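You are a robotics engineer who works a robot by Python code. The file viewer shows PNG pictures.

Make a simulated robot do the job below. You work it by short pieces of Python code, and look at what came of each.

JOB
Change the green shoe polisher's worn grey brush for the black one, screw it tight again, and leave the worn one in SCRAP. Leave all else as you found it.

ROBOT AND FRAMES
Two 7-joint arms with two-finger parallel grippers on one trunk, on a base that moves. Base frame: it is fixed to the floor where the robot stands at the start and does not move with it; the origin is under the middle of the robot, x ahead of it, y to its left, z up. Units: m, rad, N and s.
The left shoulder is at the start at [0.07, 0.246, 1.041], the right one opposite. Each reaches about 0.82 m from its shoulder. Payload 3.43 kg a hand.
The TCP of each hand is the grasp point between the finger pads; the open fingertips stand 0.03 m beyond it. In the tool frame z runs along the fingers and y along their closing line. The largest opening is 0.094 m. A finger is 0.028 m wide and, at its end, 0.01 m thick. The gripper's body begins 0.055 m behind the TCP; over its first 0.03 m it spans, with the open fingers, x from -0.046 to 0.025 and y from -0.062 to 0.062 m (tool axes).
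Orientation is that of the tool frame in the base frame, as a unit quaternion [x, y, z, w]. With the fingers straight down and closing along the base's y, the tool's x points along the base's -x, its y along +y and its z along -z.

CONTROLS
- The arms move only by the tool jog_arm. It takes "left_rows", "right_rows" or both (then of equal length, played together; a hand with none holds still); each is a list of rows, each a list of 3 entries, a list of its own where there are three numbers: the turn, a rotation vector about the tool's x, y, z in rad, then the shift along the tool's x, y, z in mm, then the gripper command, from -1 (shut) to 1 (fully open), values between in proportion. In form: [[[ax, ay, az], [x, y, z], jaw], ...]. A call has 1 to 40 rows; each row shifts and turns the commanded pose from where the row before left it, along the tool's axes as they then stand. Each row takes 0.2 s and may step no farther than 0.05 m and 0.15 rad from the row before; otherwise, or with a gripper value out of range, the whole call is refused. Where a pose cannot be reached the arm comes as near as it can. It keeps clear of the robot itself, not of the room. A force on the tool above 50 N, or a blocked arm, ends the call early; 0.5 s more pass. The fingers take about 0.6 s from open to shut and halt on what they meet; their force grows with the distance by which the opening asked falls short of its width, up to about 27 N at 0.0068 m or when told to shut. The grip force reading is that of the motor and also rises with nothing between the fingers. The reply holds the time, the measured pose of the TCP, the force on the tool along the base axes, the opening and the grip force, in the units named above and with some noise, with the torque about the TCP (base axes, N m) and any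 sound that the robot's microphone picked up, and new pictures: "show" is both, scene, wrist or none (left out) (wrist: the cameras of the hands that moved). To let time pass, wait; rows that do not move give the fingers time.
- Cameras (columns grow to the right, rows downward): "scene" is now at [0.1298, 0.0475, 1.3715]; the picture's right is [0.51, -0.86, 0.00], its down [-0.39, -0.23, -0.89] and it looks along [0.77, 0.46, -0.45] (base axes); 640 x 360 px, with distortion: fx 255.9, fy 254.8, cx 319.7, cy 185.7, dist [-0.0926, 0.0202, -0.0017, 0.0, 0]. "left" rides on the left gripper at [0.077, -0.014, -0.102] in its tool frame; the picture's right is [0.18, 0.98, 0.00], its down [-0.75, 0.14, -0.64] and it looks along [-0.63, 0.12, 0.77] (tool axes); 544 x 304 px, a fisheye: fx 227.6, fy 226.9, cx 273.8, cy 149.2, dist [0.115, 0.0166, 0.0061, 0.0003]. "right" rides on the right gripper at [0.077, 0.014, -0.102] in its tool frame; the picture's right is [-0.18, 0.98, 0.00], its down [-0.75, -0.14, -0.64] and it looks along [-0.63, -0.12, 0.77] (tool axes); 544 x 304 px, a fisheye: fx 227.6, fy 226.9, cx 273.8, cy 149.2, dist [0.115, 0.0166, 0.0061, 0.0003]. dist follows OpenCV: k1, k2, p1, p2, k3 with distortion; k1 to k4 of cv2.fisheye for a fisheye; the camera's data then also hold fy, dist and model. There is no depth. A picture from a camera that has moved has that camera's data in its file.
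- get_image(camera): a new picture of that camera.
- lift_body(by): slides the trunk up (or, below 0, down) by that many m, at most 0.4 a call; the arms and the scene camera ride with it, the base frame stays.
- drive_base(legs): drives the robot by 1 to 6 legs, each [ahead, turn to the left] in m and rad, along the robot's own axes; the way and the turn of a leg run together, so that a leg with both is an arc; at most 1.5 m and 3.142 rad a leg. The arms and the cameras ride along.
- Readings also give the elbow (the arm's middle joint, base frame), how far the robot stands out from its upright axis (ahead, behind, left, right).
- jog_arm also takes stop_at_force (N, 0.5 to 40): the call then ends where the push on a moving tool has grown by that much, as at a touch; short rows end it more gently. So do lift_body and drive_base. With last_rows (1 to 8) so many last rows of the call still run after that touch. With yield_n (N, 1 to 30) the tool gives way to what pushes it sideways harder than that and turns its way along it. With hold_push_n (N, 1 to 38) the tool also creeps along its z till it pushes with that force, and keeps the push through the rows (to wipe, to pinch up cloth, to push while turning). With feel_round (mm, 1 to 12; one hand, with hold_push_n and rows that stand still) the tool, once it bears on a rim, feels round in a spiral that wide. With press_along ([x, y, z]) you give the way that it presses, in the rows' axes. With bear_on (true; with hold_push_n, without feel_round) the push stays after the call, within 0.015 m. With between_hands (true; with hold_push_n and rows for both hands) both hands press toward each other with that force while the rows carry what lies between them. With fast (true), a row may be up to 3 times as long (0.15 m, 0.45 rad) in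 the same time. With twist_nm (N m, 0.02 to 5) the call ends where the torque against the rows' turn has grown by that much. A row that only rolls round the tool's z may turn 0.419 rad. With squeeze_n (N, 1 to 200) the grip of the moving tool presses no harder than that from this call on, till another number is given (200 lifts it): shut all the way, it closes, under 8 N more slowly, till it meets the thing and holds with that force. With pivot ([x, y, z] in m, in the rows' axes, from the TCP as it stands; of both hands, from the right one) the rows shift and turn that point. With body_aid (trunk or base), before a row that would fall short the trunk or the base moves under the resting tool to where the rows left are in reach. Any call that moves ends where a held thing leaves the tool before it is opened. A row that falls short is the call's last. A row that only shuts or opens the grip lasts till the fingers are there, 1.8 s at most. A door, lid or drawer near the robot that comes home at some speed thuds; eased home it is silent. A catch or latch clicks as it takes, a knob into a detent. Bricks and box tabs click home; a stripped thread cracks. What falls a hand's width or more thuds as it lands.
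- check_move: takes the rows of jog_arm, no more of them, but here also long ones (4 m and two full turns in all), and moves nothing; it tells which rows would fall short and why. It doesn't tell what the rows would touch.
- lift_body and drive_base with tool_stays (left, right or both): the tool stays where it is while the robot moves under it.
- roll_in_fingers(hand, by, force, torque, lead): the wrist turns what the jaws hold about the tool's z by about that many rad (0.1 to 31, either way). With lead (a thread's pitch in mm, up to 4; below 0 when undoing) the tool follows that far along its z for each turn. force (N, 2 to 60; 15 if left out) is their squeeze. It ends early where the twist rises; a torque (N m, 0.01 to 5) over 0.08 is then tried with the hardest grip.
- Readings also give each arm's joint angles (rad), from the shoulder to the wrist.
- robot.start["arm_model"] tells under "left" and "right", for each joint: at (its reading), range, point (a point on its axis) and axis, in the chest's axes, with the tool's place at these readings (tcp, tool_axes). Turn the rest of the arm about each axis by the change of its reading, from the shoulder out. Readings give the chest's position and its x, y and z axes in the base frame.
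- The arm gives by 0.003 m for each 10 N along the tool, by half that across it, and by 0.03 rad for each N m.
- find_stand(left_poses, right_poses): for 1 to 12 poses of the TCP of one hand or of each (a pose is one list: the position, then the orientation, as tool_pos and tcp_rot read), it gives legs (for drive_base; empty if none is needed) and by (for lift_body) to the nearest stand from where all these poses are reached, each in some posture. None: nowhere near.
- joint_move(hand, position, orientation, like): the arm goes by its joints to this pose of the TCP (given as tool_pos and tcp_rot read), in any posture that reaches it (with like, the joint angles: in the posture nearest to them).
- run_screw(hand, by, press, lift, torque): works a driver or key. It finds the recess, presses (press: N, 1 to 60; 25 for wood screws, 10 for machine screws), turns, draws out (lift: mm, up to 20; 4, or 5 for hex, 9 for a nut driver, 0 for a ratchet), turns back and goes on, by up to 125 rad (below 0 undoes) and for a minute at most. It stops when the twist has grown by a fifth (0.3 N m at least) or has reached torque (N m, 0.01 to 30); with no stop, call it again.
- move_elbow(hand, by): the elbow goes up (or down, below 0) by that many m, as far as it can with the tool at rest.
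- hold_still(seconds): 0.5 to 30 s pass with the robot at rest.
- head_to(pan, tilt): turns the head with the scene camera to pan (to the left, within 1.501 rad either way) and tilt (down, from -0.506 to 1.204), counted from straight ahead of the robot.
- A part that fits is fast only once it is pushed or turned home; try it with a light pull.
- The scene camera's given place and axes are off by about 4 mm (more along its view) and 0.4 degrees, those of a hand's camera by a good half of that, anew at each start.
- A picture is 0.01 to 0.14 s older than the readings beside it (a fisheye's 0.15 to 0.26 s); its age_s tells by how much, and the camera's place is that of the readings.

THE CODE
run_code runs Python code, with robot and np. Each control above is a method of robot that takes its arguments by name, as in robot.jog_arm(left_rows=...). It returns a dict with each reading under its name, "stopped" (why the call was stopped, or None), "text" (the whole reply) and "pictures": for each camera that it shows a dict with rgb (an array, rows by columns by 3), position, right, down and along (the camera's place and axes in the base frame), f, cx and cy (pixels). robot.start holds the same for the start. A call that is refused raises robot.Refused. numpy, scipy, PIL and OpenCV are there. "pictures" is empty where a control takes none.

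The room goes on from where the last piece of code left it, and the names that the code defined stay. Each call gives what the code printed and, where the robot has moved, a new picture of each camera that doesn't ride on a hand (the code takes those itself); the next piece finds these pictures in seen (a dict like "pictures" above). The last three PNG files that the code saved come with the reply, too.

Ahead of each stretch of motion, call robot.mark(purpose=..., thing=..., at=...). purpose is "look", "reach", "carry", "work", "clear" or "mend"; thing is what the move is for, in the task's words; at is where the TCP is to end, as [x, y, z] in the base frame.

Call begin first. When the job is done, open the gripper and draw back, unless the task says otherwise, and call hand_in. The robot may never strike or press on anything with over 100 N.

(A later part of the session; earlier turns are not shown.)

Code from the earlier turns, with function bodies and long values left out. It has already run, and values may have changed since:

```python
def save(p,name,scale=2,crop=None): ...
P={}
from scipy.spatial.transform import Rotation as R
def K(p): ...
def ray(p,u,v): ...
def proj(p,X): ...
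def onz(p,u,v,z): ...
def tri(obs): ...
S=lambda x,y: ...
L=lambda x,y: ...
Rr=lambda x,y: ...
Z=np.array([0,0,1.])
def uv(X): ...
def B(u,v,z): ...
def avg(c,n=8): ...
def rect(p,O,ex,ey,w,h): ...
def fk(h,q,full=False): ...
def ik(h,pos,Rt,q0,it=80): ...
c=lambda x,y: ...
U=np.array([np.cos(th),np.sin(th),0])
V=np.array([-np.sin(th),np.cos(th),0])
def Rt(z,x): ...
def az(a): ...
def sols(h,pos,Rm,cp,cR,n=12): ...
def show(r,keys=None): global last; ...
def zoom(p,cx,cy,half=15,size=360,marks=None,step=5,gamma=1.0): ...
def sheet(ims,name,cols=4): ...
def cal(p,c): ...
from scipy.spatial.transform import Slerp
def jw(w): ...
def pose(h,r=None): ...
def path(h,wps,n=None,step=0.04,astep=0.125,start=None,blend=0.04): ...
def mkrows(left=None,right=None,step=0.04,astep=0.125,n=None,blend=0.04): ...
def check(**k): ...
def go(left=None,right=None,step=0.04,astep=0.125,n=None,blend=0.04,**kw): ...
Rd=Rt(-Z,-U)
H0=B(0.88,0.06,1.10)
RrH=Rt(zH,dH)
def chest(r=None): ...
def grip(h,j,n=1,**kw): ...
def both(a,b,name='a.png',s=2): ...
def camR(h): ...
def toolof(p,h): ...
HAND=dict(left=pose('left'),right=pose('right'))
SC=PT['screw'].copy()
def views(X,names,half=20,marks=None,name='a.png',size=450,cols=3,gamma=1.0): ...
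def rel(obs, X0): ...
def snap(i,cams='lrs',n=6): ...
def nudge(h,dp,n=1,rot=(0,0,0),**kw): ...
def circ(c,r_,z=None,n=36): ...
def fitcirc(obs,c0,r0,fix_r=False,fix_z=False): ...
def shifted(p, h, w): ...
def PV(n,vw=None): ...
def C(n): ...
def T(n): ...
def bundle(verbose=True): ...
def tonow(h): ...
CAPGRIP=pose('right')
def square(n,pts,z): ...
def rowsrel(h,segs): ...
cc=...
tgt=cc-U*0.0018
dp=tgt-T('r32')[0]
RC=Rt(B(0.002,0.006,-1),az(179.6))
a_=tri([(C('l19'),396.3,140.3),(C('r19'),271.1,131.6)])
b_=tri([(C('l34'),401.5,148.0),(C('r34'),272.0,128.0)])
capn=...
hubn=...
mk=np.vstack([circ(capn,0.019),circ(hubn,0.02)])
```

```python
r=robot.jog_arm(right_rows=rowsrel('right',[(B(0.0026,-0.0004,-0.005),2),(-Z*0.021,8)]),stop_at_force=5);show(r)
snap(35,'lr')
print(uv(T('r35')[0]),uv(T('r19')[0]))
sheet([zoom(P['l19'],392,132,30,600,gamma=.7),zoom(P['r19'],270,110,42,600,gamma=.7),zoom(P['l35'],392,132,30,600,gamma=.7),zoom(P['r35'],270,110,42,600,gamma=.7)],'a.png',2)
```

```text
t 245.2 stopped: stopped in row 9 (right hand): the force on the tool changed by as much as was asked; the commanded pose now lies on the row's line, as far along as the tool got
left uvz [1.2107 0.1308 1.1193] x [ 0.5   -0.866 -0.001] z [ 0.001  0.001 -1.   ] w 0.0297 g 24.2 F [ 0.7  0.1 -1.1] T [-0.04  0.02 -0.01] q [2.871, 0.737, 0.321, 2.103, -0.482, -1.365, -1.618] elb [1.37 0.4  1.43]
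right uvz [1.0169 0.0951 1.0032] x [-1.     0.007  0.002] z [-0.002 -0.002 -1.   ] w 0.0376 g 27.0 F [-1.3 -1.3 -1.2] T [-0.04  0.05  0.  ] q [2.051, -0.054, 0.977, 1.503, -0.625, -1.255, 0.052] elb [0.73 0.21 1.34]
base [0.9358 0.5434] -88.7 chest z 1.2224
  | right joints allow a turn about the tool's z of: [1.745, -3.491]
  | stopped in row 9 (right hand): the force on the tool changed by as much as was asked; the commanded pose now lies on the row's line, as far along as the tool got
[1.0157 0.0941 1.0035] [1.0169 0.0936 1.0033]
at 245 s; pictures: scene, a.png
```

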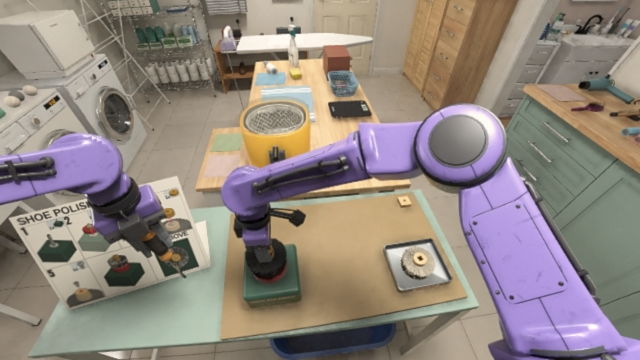

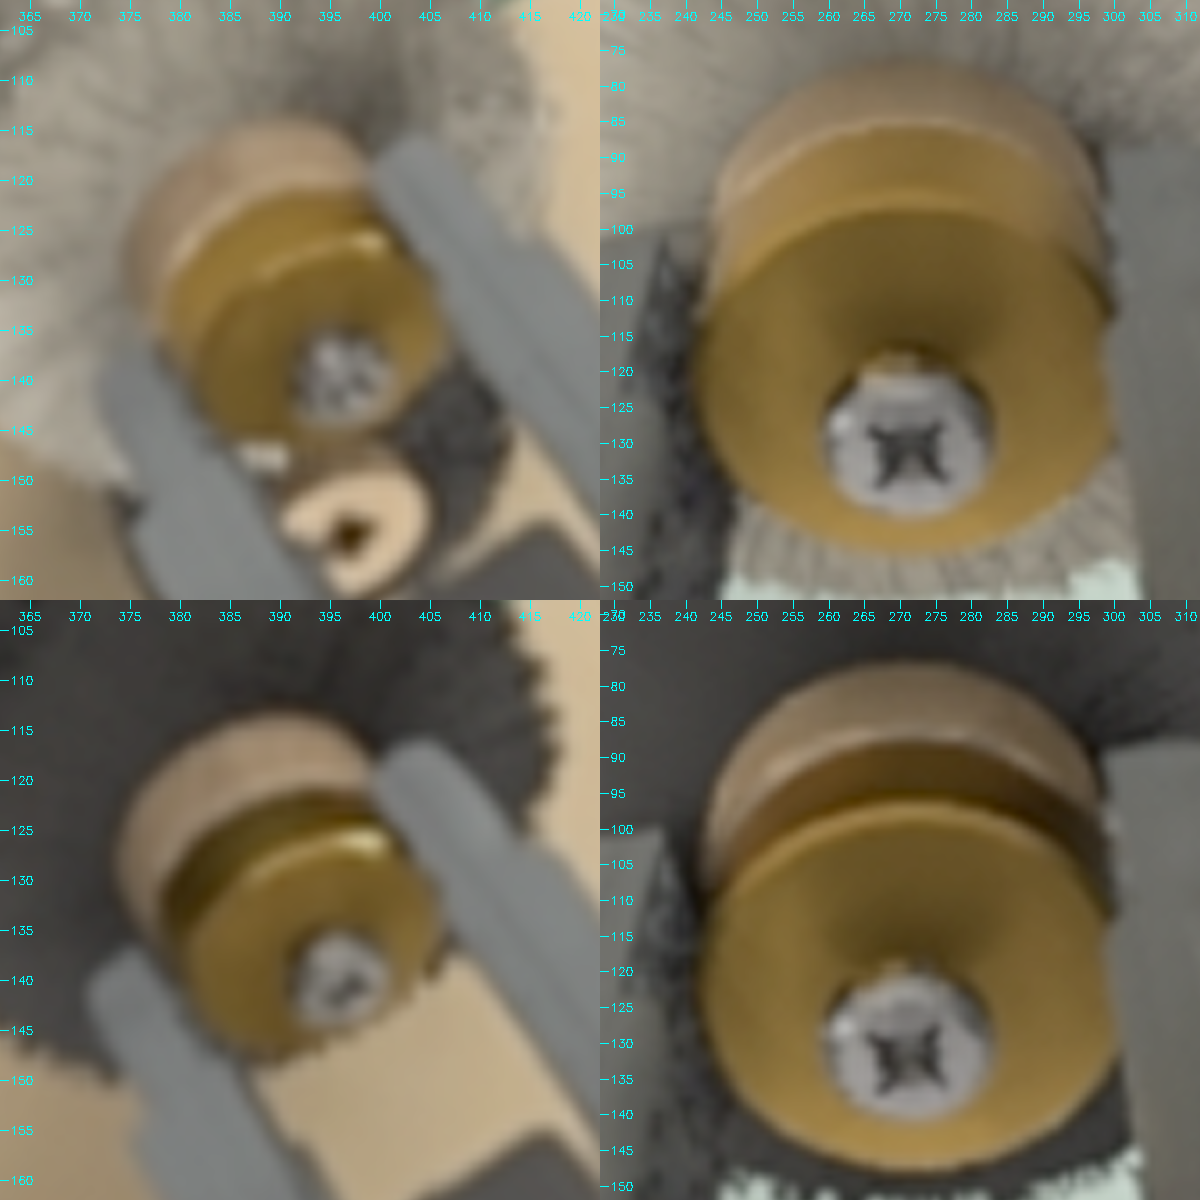

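```python
robot.mark(purpose='clear',thing='brass cap with its screw',at=HAND['right'][0].tolist())
r=grip('right',jw(.06))
snap(36,'lrs')
tp,tR=T('l36');t0=tp+tR[:,2]*0.168
print(proj(C('l36'),t0),proj(C('s36'),t0))
c1=proj(C('s36'),t0)[0]
sheet([zoom(P['l36'],272,68,20,500,[proj(C('l36'),tp+tR[:,2]*z)[0] for z in(.168,.14,.11,.08)]),zoom(P['s36'],round(c1[0]),round(c1[1]),20,500,[c1]),zoom(P['r36'],270,110,42,500,gamma=.7,step=10)],'a.png',3)
```

```text
t 246.2 stopped: None
left uvz [1.2111 0.1314 1.1196] x [ 0.5   -0.866  0.   ] z [ 0.  0. -1.] w 0.0297 g 24.1 F [-0.8 -0.6 -1.3] T [-0.05  0.    0.01] q [2.871, 0.737, 0.321, 2.105, -0.482, -1.365, -1.618] elb [1.38 0.4  1.43]
right uvz [1.019  0.0959 1.003 ] x [-1.     0.004  0.002] z [-0.002 -0.002 -1.   ] w 0.0596 g 0.0 F [-0.5 -0.3 -0.2] T [ 0.04 -0.01 -0.03] q [2.049, -0.058, 0.977, 1.499, -0.625, -1.255, 0.052] elb [0.74 0.21 1.34]
base [0.9357 0.5434] -88.7 chest z 1.2224
  | right joints allow a turn about the tool's z of: [1.745, -3.491]
[[272.6908  54.4433]] [[185.8296 276.541 ]]
at 246 s; pictures: scene, a.png
```

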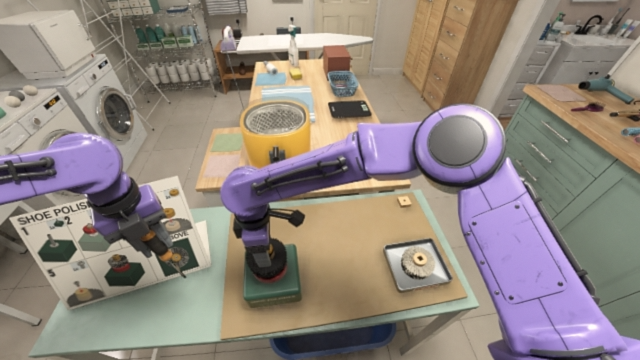

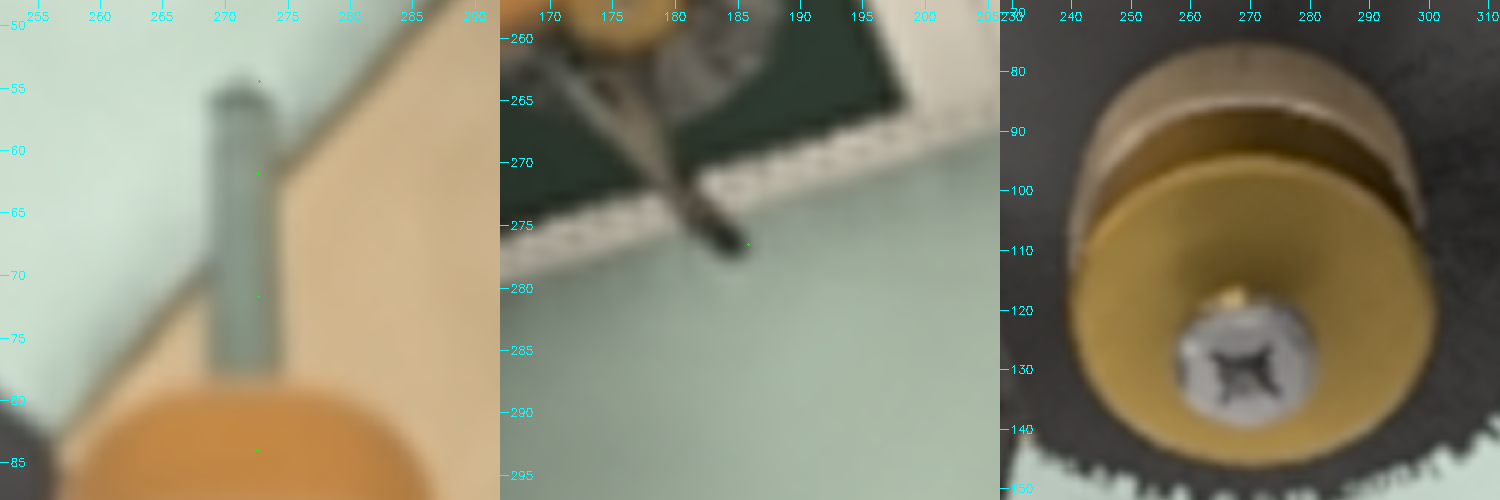

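```python
TIP=np.array([0,-0.0016,0.168])
RS2=Rt(-Z,az(70))
HEAD=B(1.018,0.093,0.9955)
Lg=HEAD+Z*0.009-RS2@TIP
robot.mark(purpose='carry',thing='screwdriver',at=Lg.tolist())
mv=dict(right=[(B(1.017,0.094,1.05),Rd),(B(0.96,0.08,1.085),Slerp([0,1],R.from_matrix([Rd,RrH]))(0.4).as_matrix()),(H0,RrH)],left=[(B(1.205,0.125,1.19),Rt(-Z,az(15))),(B(1.04,0.097,1.195),RS2),(Lg,RS2)])
rc=check(**mv)
if 'every row' in rc['text']:
    r=go(**mv,blend=0.04)
    snap(37)
    views(HEAD+Z*0.004,['l37','r37','s37'],15)
```

```text
21 rows
every row is in reach
t 250.9 stopped: None
left uvz [1.0193 0.0907 1.1714] x [0.346 0.938 0.002] z [-0.006  0.004 -1.   ] w 0.0297 g 24.9 F [-0.  -0.1 -0.6] T [-0.04 -0.01  0.  ] q [2.752, 0.103, 0.576, 1.756, 0.056, -1.326, 0.654] elb [1.2  0.35 1.48]
right uvz [0.8774 0.0592 1.1006] x [-0.708  0.002 -0.707] z [ 0.707  0.001 -0.708] w 0.0596 g 0.1 F [ 1.2 -0.1  0.2] T [ 0.02 -0.01  0.02] q [1.909, 0.89, 1.211, 1.888, -0.562, -0.958, -0.621] elb [0.49 0.27 1.28]
base [0.9358 0.5434] -88.7 chest z 1.2221
  | left joints allow a turn about the tool's z of: [5.061, -1.92]
  | right joints allow a turn about the tool's z of: [4.712, -2.618]
left err mm [-0.2 -1.7 -1.1] deg 0.49
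right err mm [-2.6 -0.8  0.6] deg 0.11
at 251 s; pictures: scene, a.png
```

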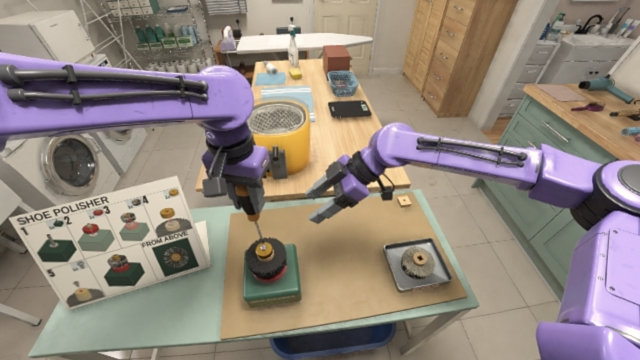

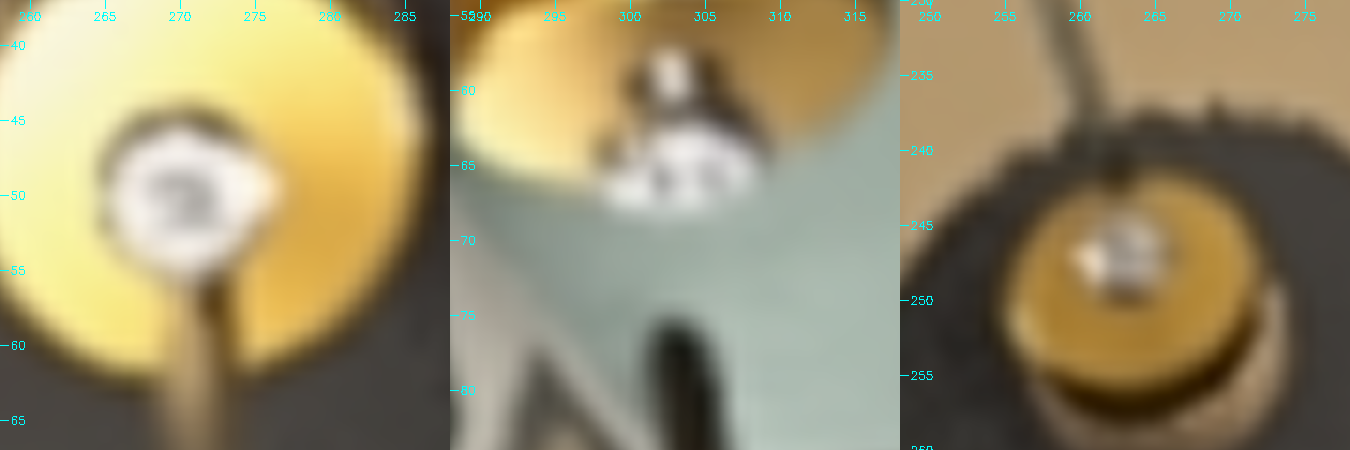

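```python
d=rel([('l37',(270.2,50.3),(271.3,54.6)),('r37',(303.5,65.9),(303.0,75.0)),('s37',(263.1,246.6),(262.9,243.2))],HEAD)
r=nudge('left',-d+Z*0.005,2)
snap(38)
views(HEAD+Z*0.004,['l38','r38','s38'],15)
```

```text
rel mm [ 0.6 -2.4 11.4] res [-0.35  0.19  0.09 -0.15 -0.84  0.03]
t 252.0 stopped: None
left uvz [1.0184 0.092  1.1655] x [0.346 0.938 0.002] z [-0.006  0.004 -1.   ] w 0.0297 g 24.7 F [0.5 0.3 0.2] T [ 0.04  0.01 -0.01] q [2.742, 0.106, 0.583, 1.77, 0.033, -1.306, 0.663] elb [1.2  0.35 1.48]
right uvz [0.8774 0.0592 1.1005] x [-0.708  0.002 -0.707] z [ 0.707  0.001 -0.708] w 0.0596 g 0.0 F [-0.5  0.8  0. ] T [ 0.01  0.   -0.03] q [1.908, 0.89, 1.21, 1.888, -0.564, -0.956, -0.623] elb [0.49 0.27 1.28]
base [0.9357 0.5434] -88.7 chest z 1.2239
  | left joints allow a turn about the tool's z of: [5.061, -1.92]
at 252 s; pictures: scene, a.png
```

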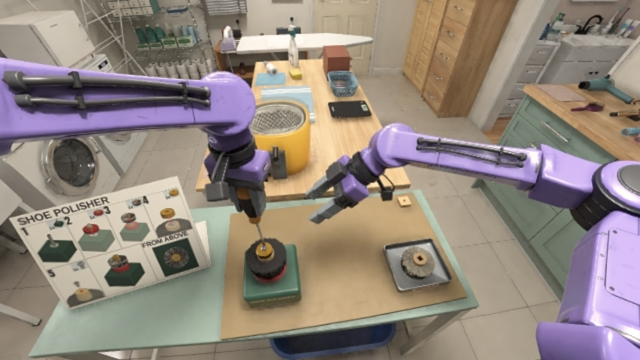

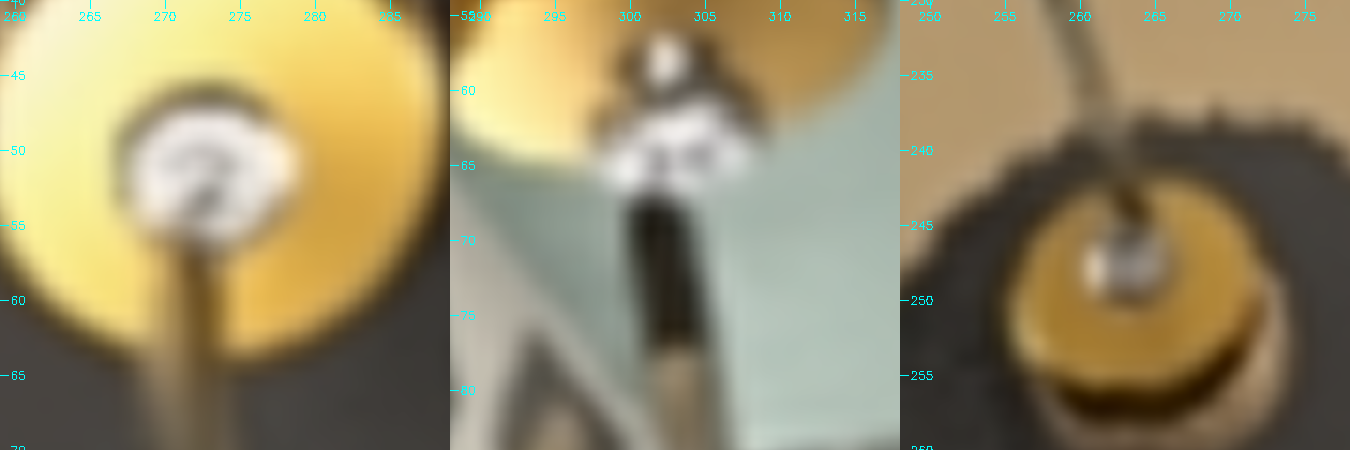

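```python
d=rel([('l38',(272.3,51.7),(271.3,54.6)),('r38',(303.2,64.5),(301.7,66.8)),('s38',(263.2,247.1),(263.9,245.6))],HEAD)
r=nudge('left',-d+Z*0.0045,1)
snap(39)
views(HEAD+Z*0.004,['l39','r39','s39'],15)
```

```text
rel mm [-1.7 -2.3  3.4] res [-0.07  0.    0.05 -0.08 -0.21 -0.17]
t 252.6 stopped: None
left uvz [1.0207 0.0954 1.1674] x [0.346 0.938 0.   ] z [-0.005  0.002 -1.   ] w 0.0297 g 24.4 F [-0.1 -0.9 -0.5] T [-0.02 -0.   -0.01] q [2.752, 0.112, 0.583, 1.78, 0.035, -1.306, 0.663] elb [1.2  0.35 1.48]
right uvz [0.8775 0.0594 1.1007] x [-0.708  0.002 -0.707] z [ 0.707  0.001 -0.708] w 0.0596 g 0.1 F [-0.  -0.3  0.8] T [ 0.03 -0.01  0.  ] q [1.908, 0.89, 1.21, 1.888, -0.564, -0.956, -0.623] elb [0.49 0.27 1.28]
base [0.9358 0.5434] -88.7 chest z 1.2239
  | left joints allow a turn about the tool's z of: [5.061, -1.92]
at 253 s; pictures: scene, a.png
```

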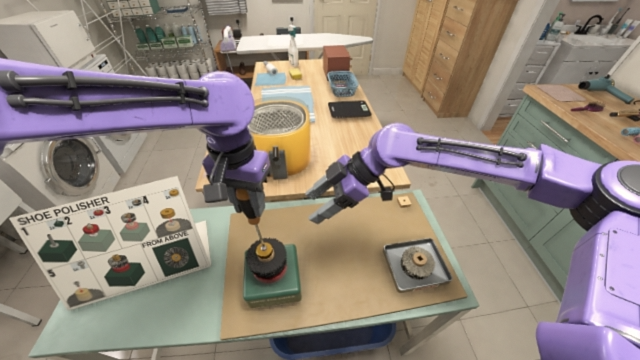

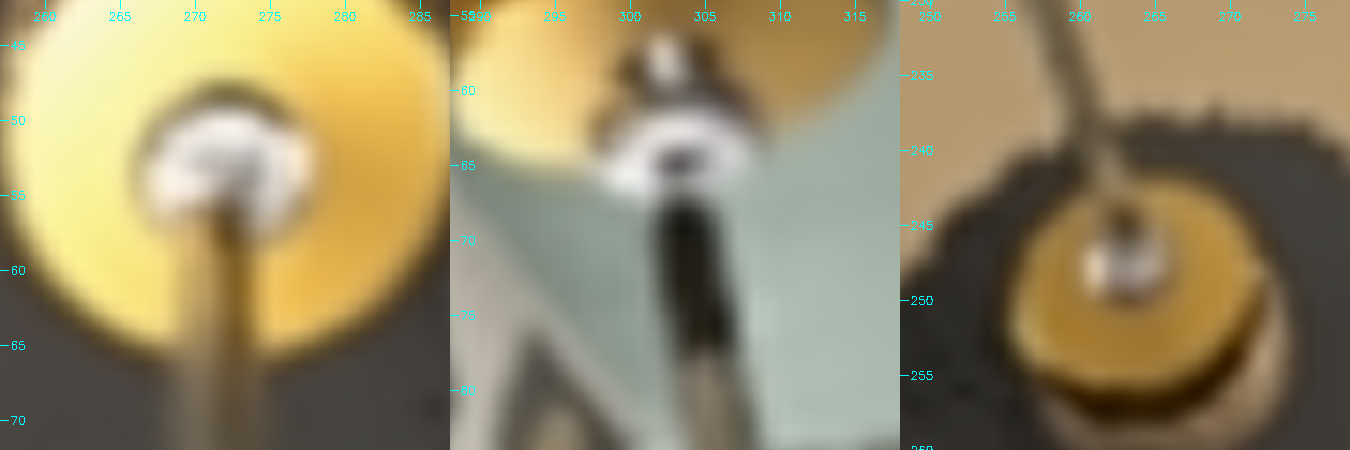

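```python
robot.mark(purpose='work',thing="the polisher's screw",at=(pose('left')[0]-Z*0.01).tolist())
r=robot.run_screw(hand='left',by=40,press=10,lift=4);show(r)
snap(40)
views(HEAD,['r39','r40','s40'],15);both('l40','r40','b.png',1.5)
```

```text
t 308.8 stopped: None
left uvz [1.0194 0.0931 1.1624] x [-0.998 -0.057  0.006] z [-0.006  0.009 -1.   ] w 0.0299 g 24.1 F [-0.3 -0.9 -1.6] T [ 0.02 -0.01  0.02] q [2.114, 0.543, 1.325, 1.772, -0.511, -1.854, -2.927] elb [1.31 0.25 1.35]
right uvz [0.8772 0.0594 1.1008] x [-0.708  0.002 -0.707] z [ 0.707  0.001 -0.708] w 0.0596 g 0.1 F [-0.1 -0.7  0.1] T [-0.03 -0.01  0.  ] q [1.908, 0.892, 1.21, 1.888, -0.562, -0.956, -0.623] elb [0.49 0.27 1.28]
base [0.9358 0.5434] -88.7 chest z 1.2239
  | turned: 15.952
at 309 s; pictures: scene, a.png, b.png
```

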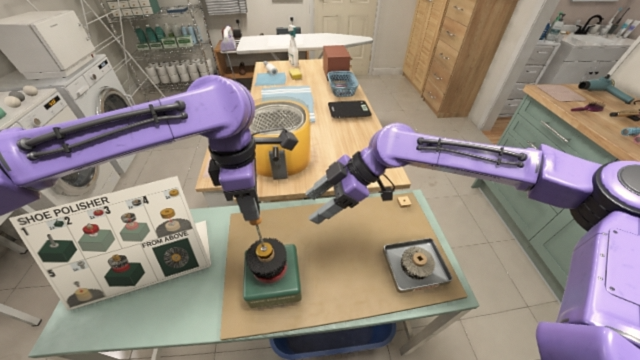

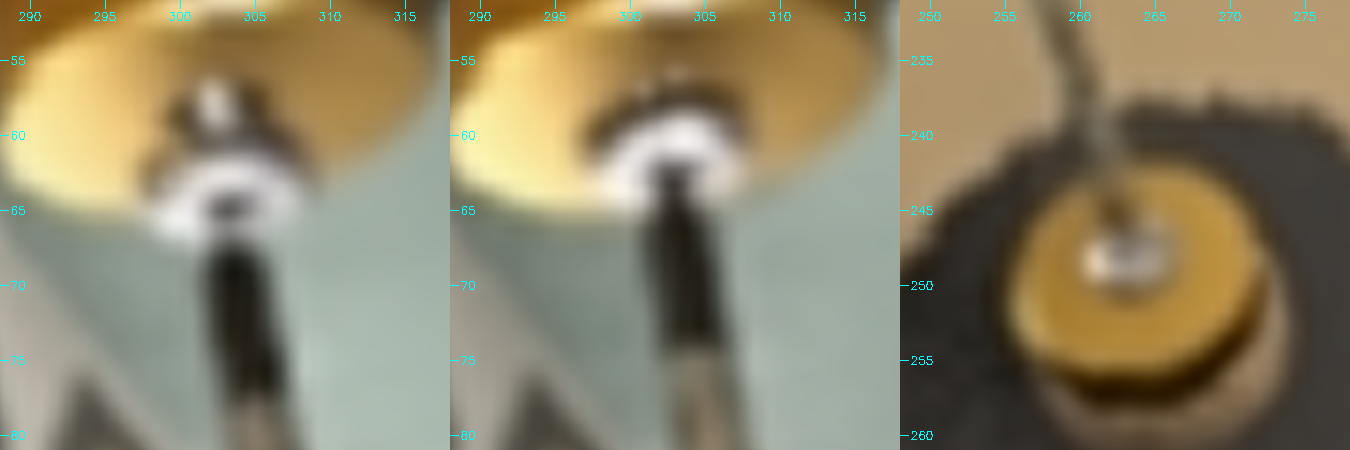

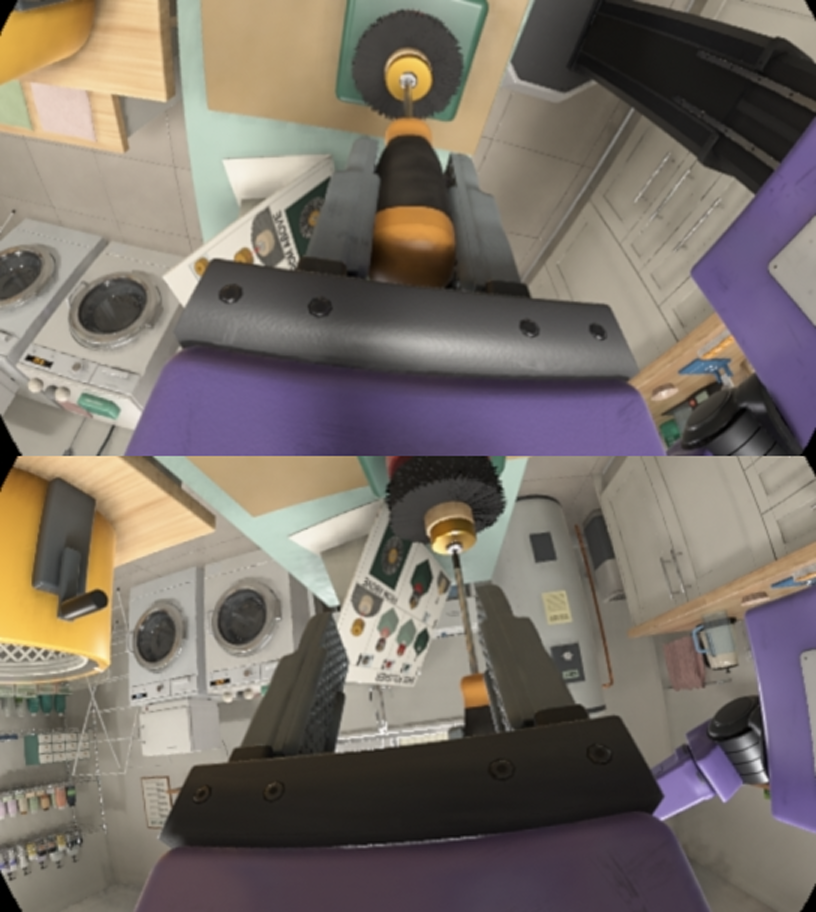

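```python
r=robot.run_screw(hand='left',by=20,press=12,lift=4);show(r)
snap(41)
views(SC,['r10','r40','r41'],22);both('l41','r41','b.png',1.5)
```

```text
t 346.6 stopped: the twist has grown
left uvz [1.0176 0.0942 1.157 ] x [ 0.981 -0.194  0.013] z [ 0.012 -0.008 -1.   ] w 0.0299 g 24.7 F [ 0.6 -0.1  1.6] T [ 0.07 -0.06 -0.01] q [2.751, 0.072, 0.567, 1.787, 0.035, -1.264, -0.77] elb [1.19 0.35 1.48]
right uvz [0.8772 0.0596 1.1006] x [-0.708  0.002 -0.707] z [ 0.707  0.001 -0.708] w 0.0596 g 0.0 F [ 0.2 -1.1  1. ] T [-0.01  0.03  0.  ] q [1.909, 0.892, 1.21, 1.888, -0.56, -0.96, -0.621] elb [0.49 0.27 1.28]
base [0.9358 0.5434] -88.7 chest z 1.2225
  | turned: 9.913
  | stopped: the twist has grown
at 347 s; pictures: scene, a.png, b.png
```

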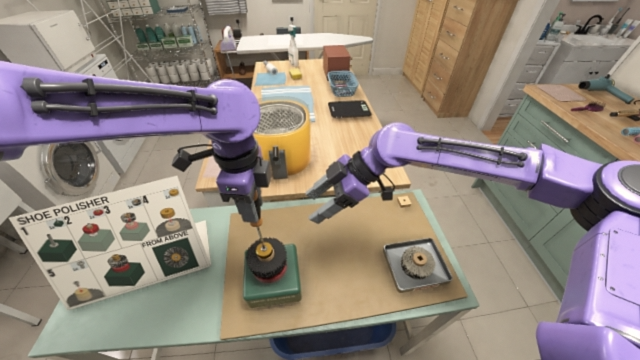

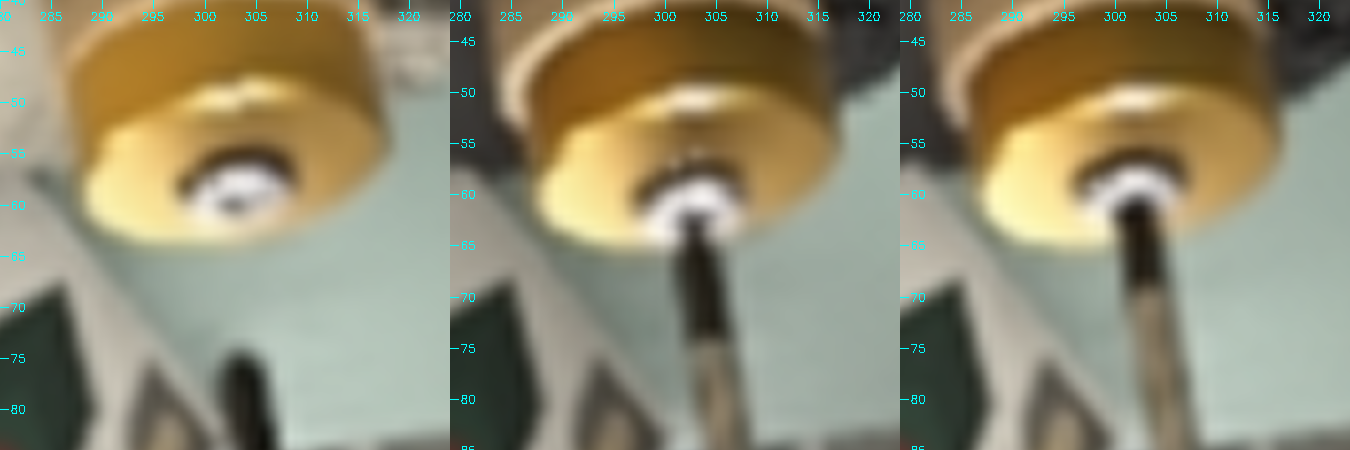

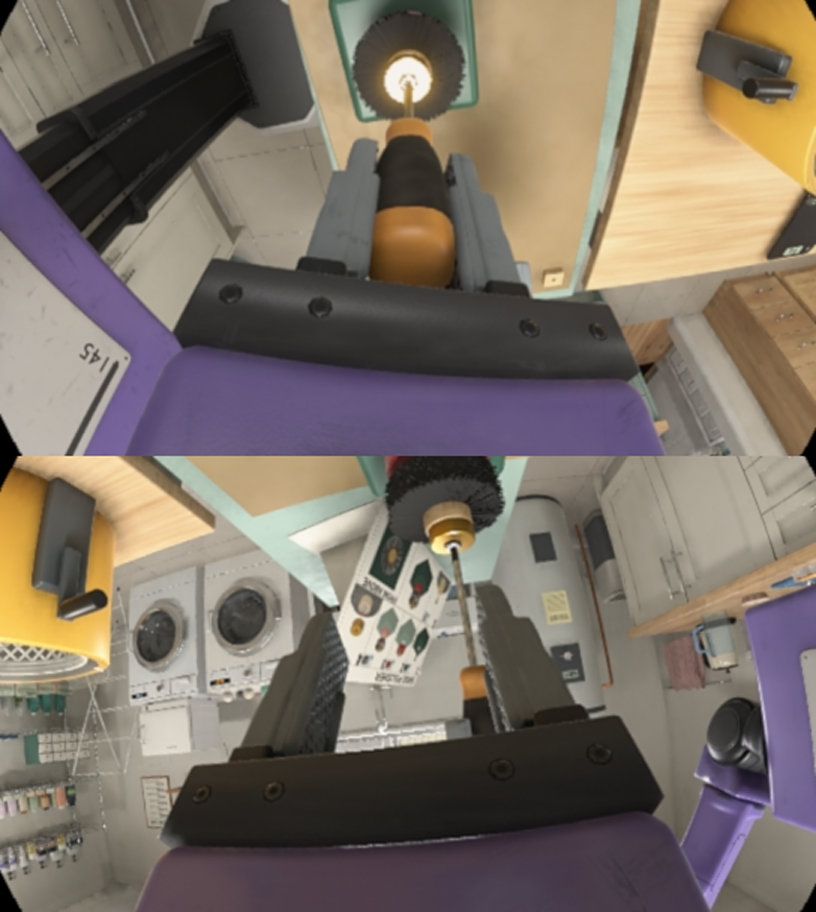

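```python
p0,R0=pose('left')
rows=[[[0,0,0],[0,0,0],-1]]*4+[[[0,0,0.02],[0,0,0],-1]]*22
r=robot.jog_arm(left_rows=rows,hold_push_n=14,twist_nm=0.45,pivot=TIP.tolist());show(r)
print('turned',R.from_matrix(R0.T@pose('left')[1]).as_rotvec(),'moved',uv(pose('left')[0]-p0)*1000)
snap(42)
views(SC,['r41','r42','l42'],22);both('l42','r42','b.png',1.5)
```

```text
t 353.1 stopped: None
left uvz [1.0167 0.0963 1.1547] x [ 0.826 -0.563  0.013] z [ 0.006 -0.013 -1.   ] w 0.0301 g 24.3 F [-0.1  0.5 12.4] T [0.11 0.   0.43] q [2.693, 0.159, 0.642, 1.794, -0.089, -1.292, -1.065] elb [1.22 0.34 1.47]
right uvz [0.8776 0.0607 1.0994] x [-0.708 -0.    -0.706] z [ 0.706  0.001 -0.708] w 0.0596 g 0.1 F [-0.3  0.4 -0.6] T [ 0.02 -0.04  0.02] q [1.909, 0.892, 1.21, 1.888, -0.562, -0.958, -0.621] elb [0.49 0.27 1.28]
base [0.9358 0.5434] -88.7 chest z 1.2219
  | left joints allow a turn about the tool's z of: [3.316, -2.094]
turned [-0.0066 -0.0034  0.4028] moved [-0.99    2.1236 -2.3   ]
at 353 s; pictures: scene, a.png, b.png
```

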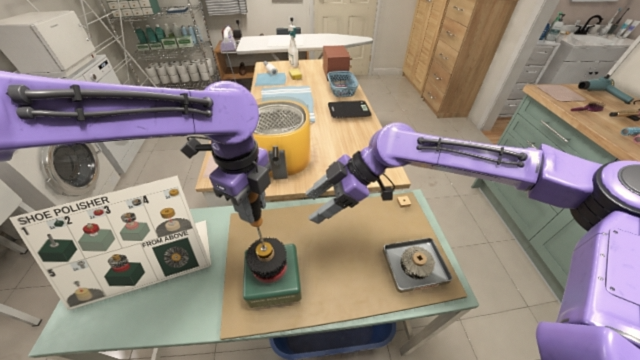

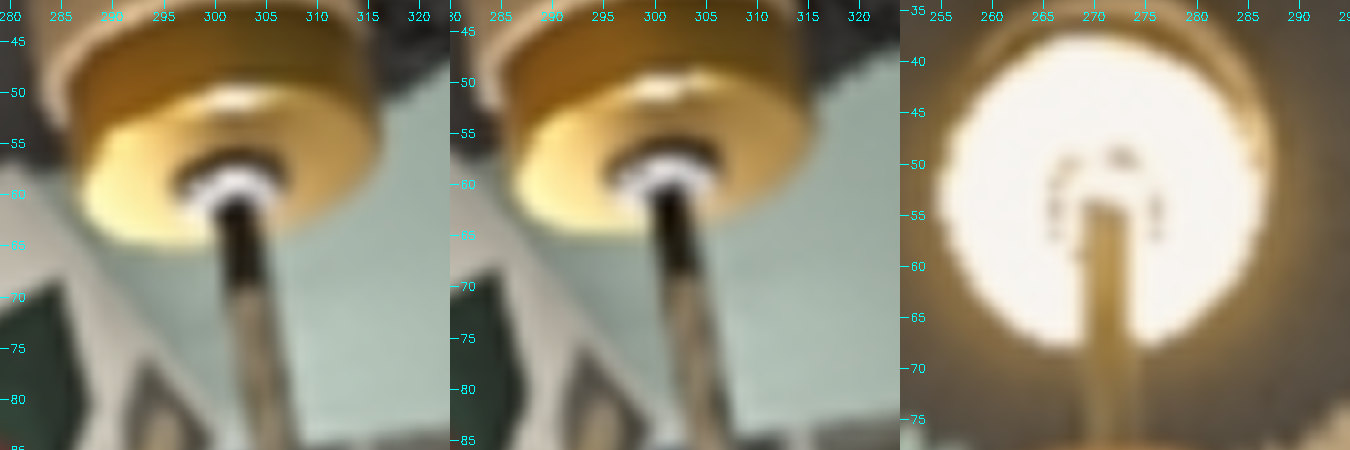

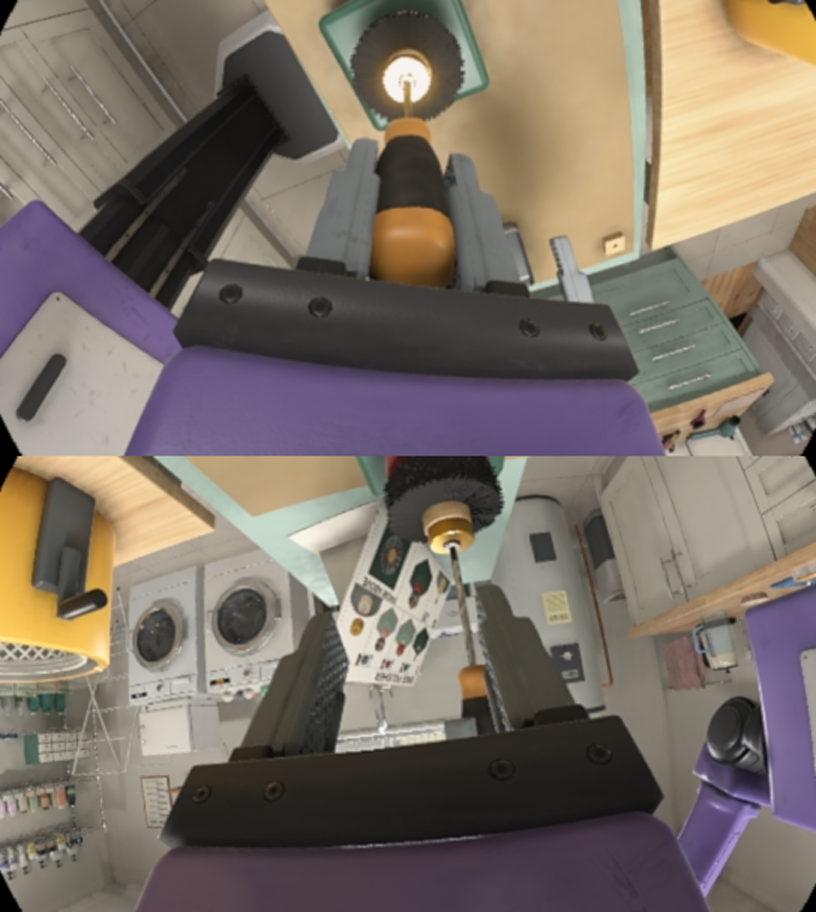

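```python
sheet([rect(C(n),B(1.12,-0.01,0.875),-U*.0005,V*.0005,440,440) for n in('s4','s41','s42')]+[zoom(P[n],273,120,75,440,step=20,gamma=.7) for n in('l39','l41','l42')],'a.png',3)
sheet([zoom(P[n],303,68,14,440,gamma=.6) for n in('r40','r41','r42')]+[zoom(P[n],272,58,12,440,gamma=1.5) for n in('l40','l41','l42')],'b.png',3)
```

```text
at 353 s; pictures: a.png, b.png
```

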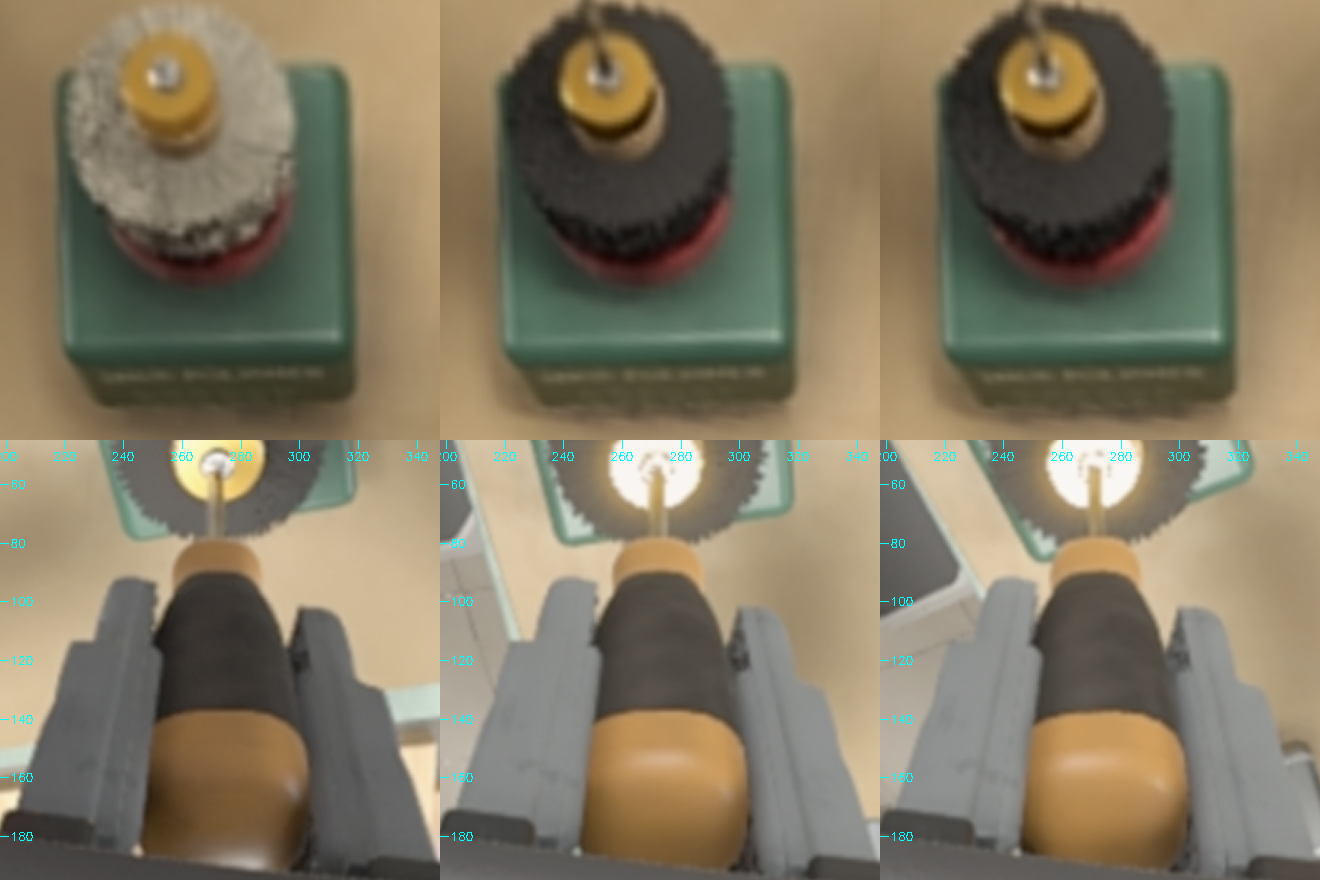

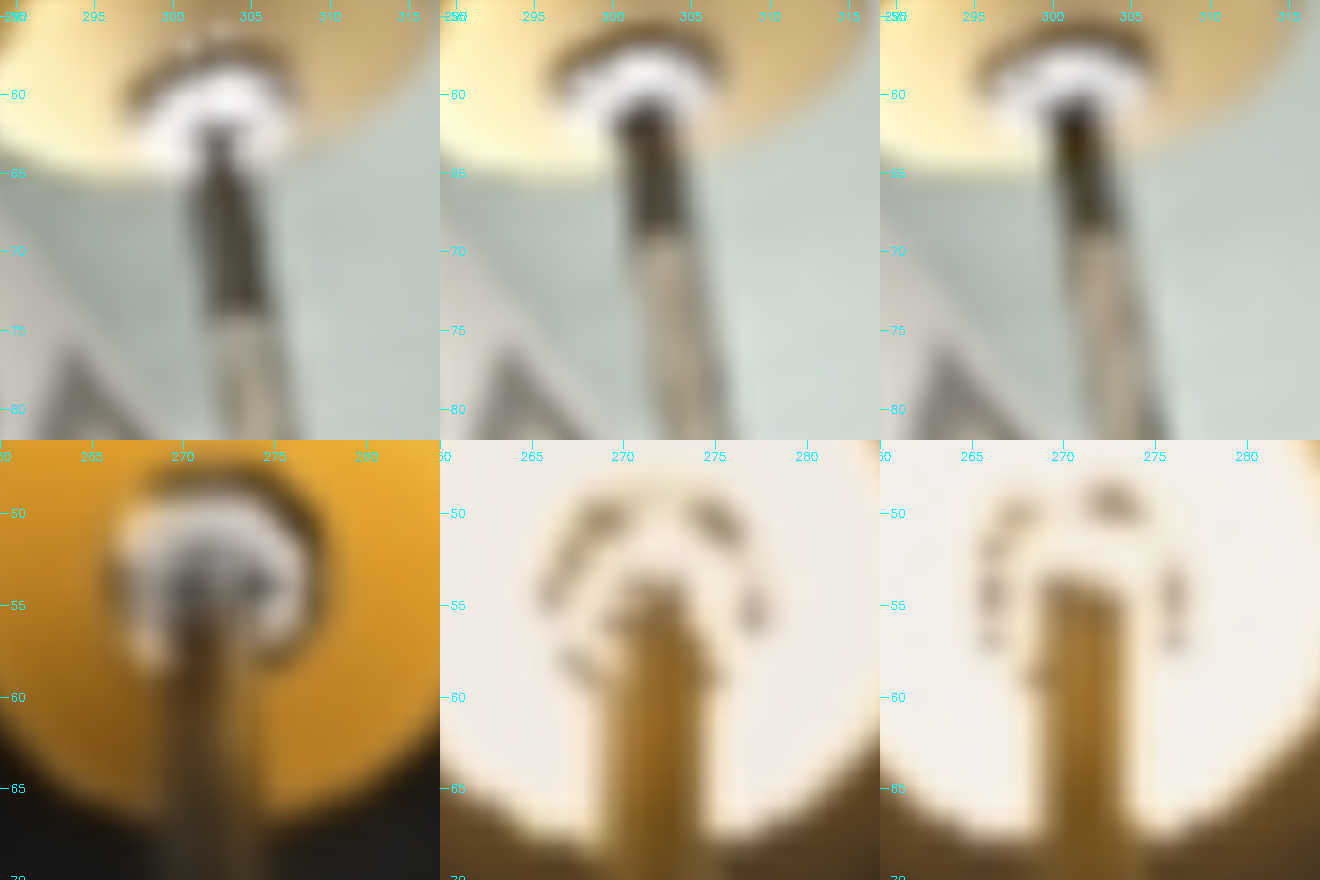

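```python
p0,R0=pose('left')
r=robot.jog_arm(left_rows=[[[0,0,0.02],[0,0,0],-1]]*8,hold_push_n=14,twist_nm=0.15,pivot=TIP.tolist());show(r)
print('turned',R.from_matrix(R0.T@pose('left')[1]).as_rotvec(),'moved',uv(pose('left')[0]-p0)*1000)
snap(43)
sheet([zoom(P[n],303,68,14,440,gamma=.6) for n in('r41','r42','r43')]+[zoom(P[n],272,58,12,440,gamma=1.5) for n in('l41','l42','l43')],'b.png',3)
```

```text
t 355.5 stopped: None
left uvz [1.0163 0.0961 1.1547] x [ 0.725 -0.688  0.015] z [ 0.008 -0.013 -1.   ] w 0.0301 g 25.2 F [ 0.2  1.1 12.7] T [ 0.03 -0.03  0.39] q [2.663, 0.192, 0.677, 1.789, -0.129, -1.316, -1.185] elb [1.23 0.33 1.47]
right uvz [0.8775 0.0609 1.0995] x [-0.708 -0.    -0.706] z [ 0.706  0.001 -0.708] w 0.0596 g 0.1 F [ 0.2 -0.5  0.3] T [ 0.01 -0.04  0.  ] q [1.909, 0.892, 1.21, 1.888, -0.562, -0.958, -0.621] elb [0.49 0.27 1.28]
base [0.9358 0.5434] -88.7 chest z 1.2219
  | left joints allow a turn about the tool's z of: [3.142, -2.269]
turned [0.0011 0.0013 0.1613] moved [-0.3087 -0.1863  0.    ]
at 355 s; pictures: scene, b.png
```

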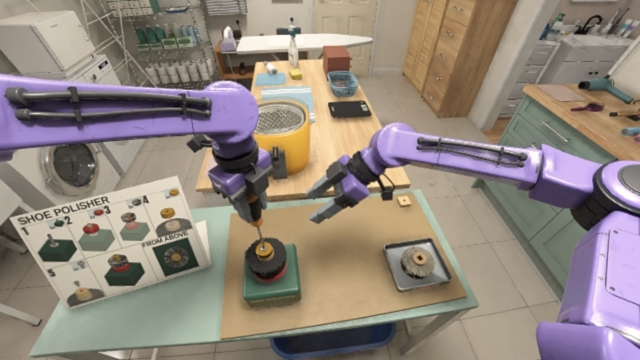

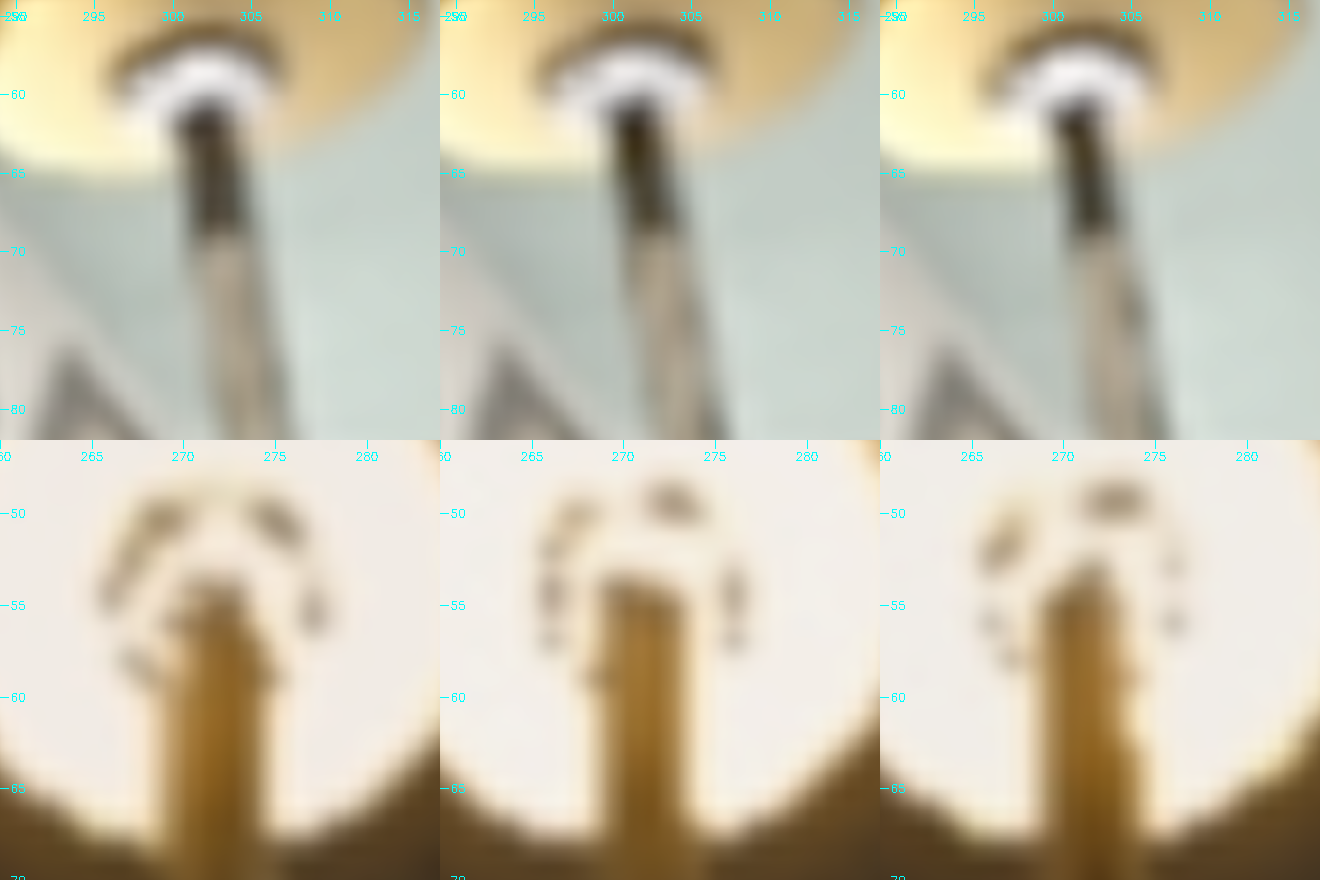

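```python
sheet([zoom(P[n],298,30,45,520,gamma=.5,step=10) for n in('r41','r42','r43')]+[(255*(rect(C(n),B(1.018+.085,0.093-.085,0.958),-U*.17/520,V*.17/520,520,520)/255.)**.5).astype(np.uint8) for n in('l41','l42','l43')],'a.png',3)
sheet([zoom(P[n],252,205,30,520,gamma=.7,step=10) for n in('s41','s42','s43')]+[zoom(P[n],315,150,35,520,gamma=.7,step=10) for n in('r41','r42','r43')],'b.png',3)
```

```text
at 355 s; pictures: a.png, b.png
```

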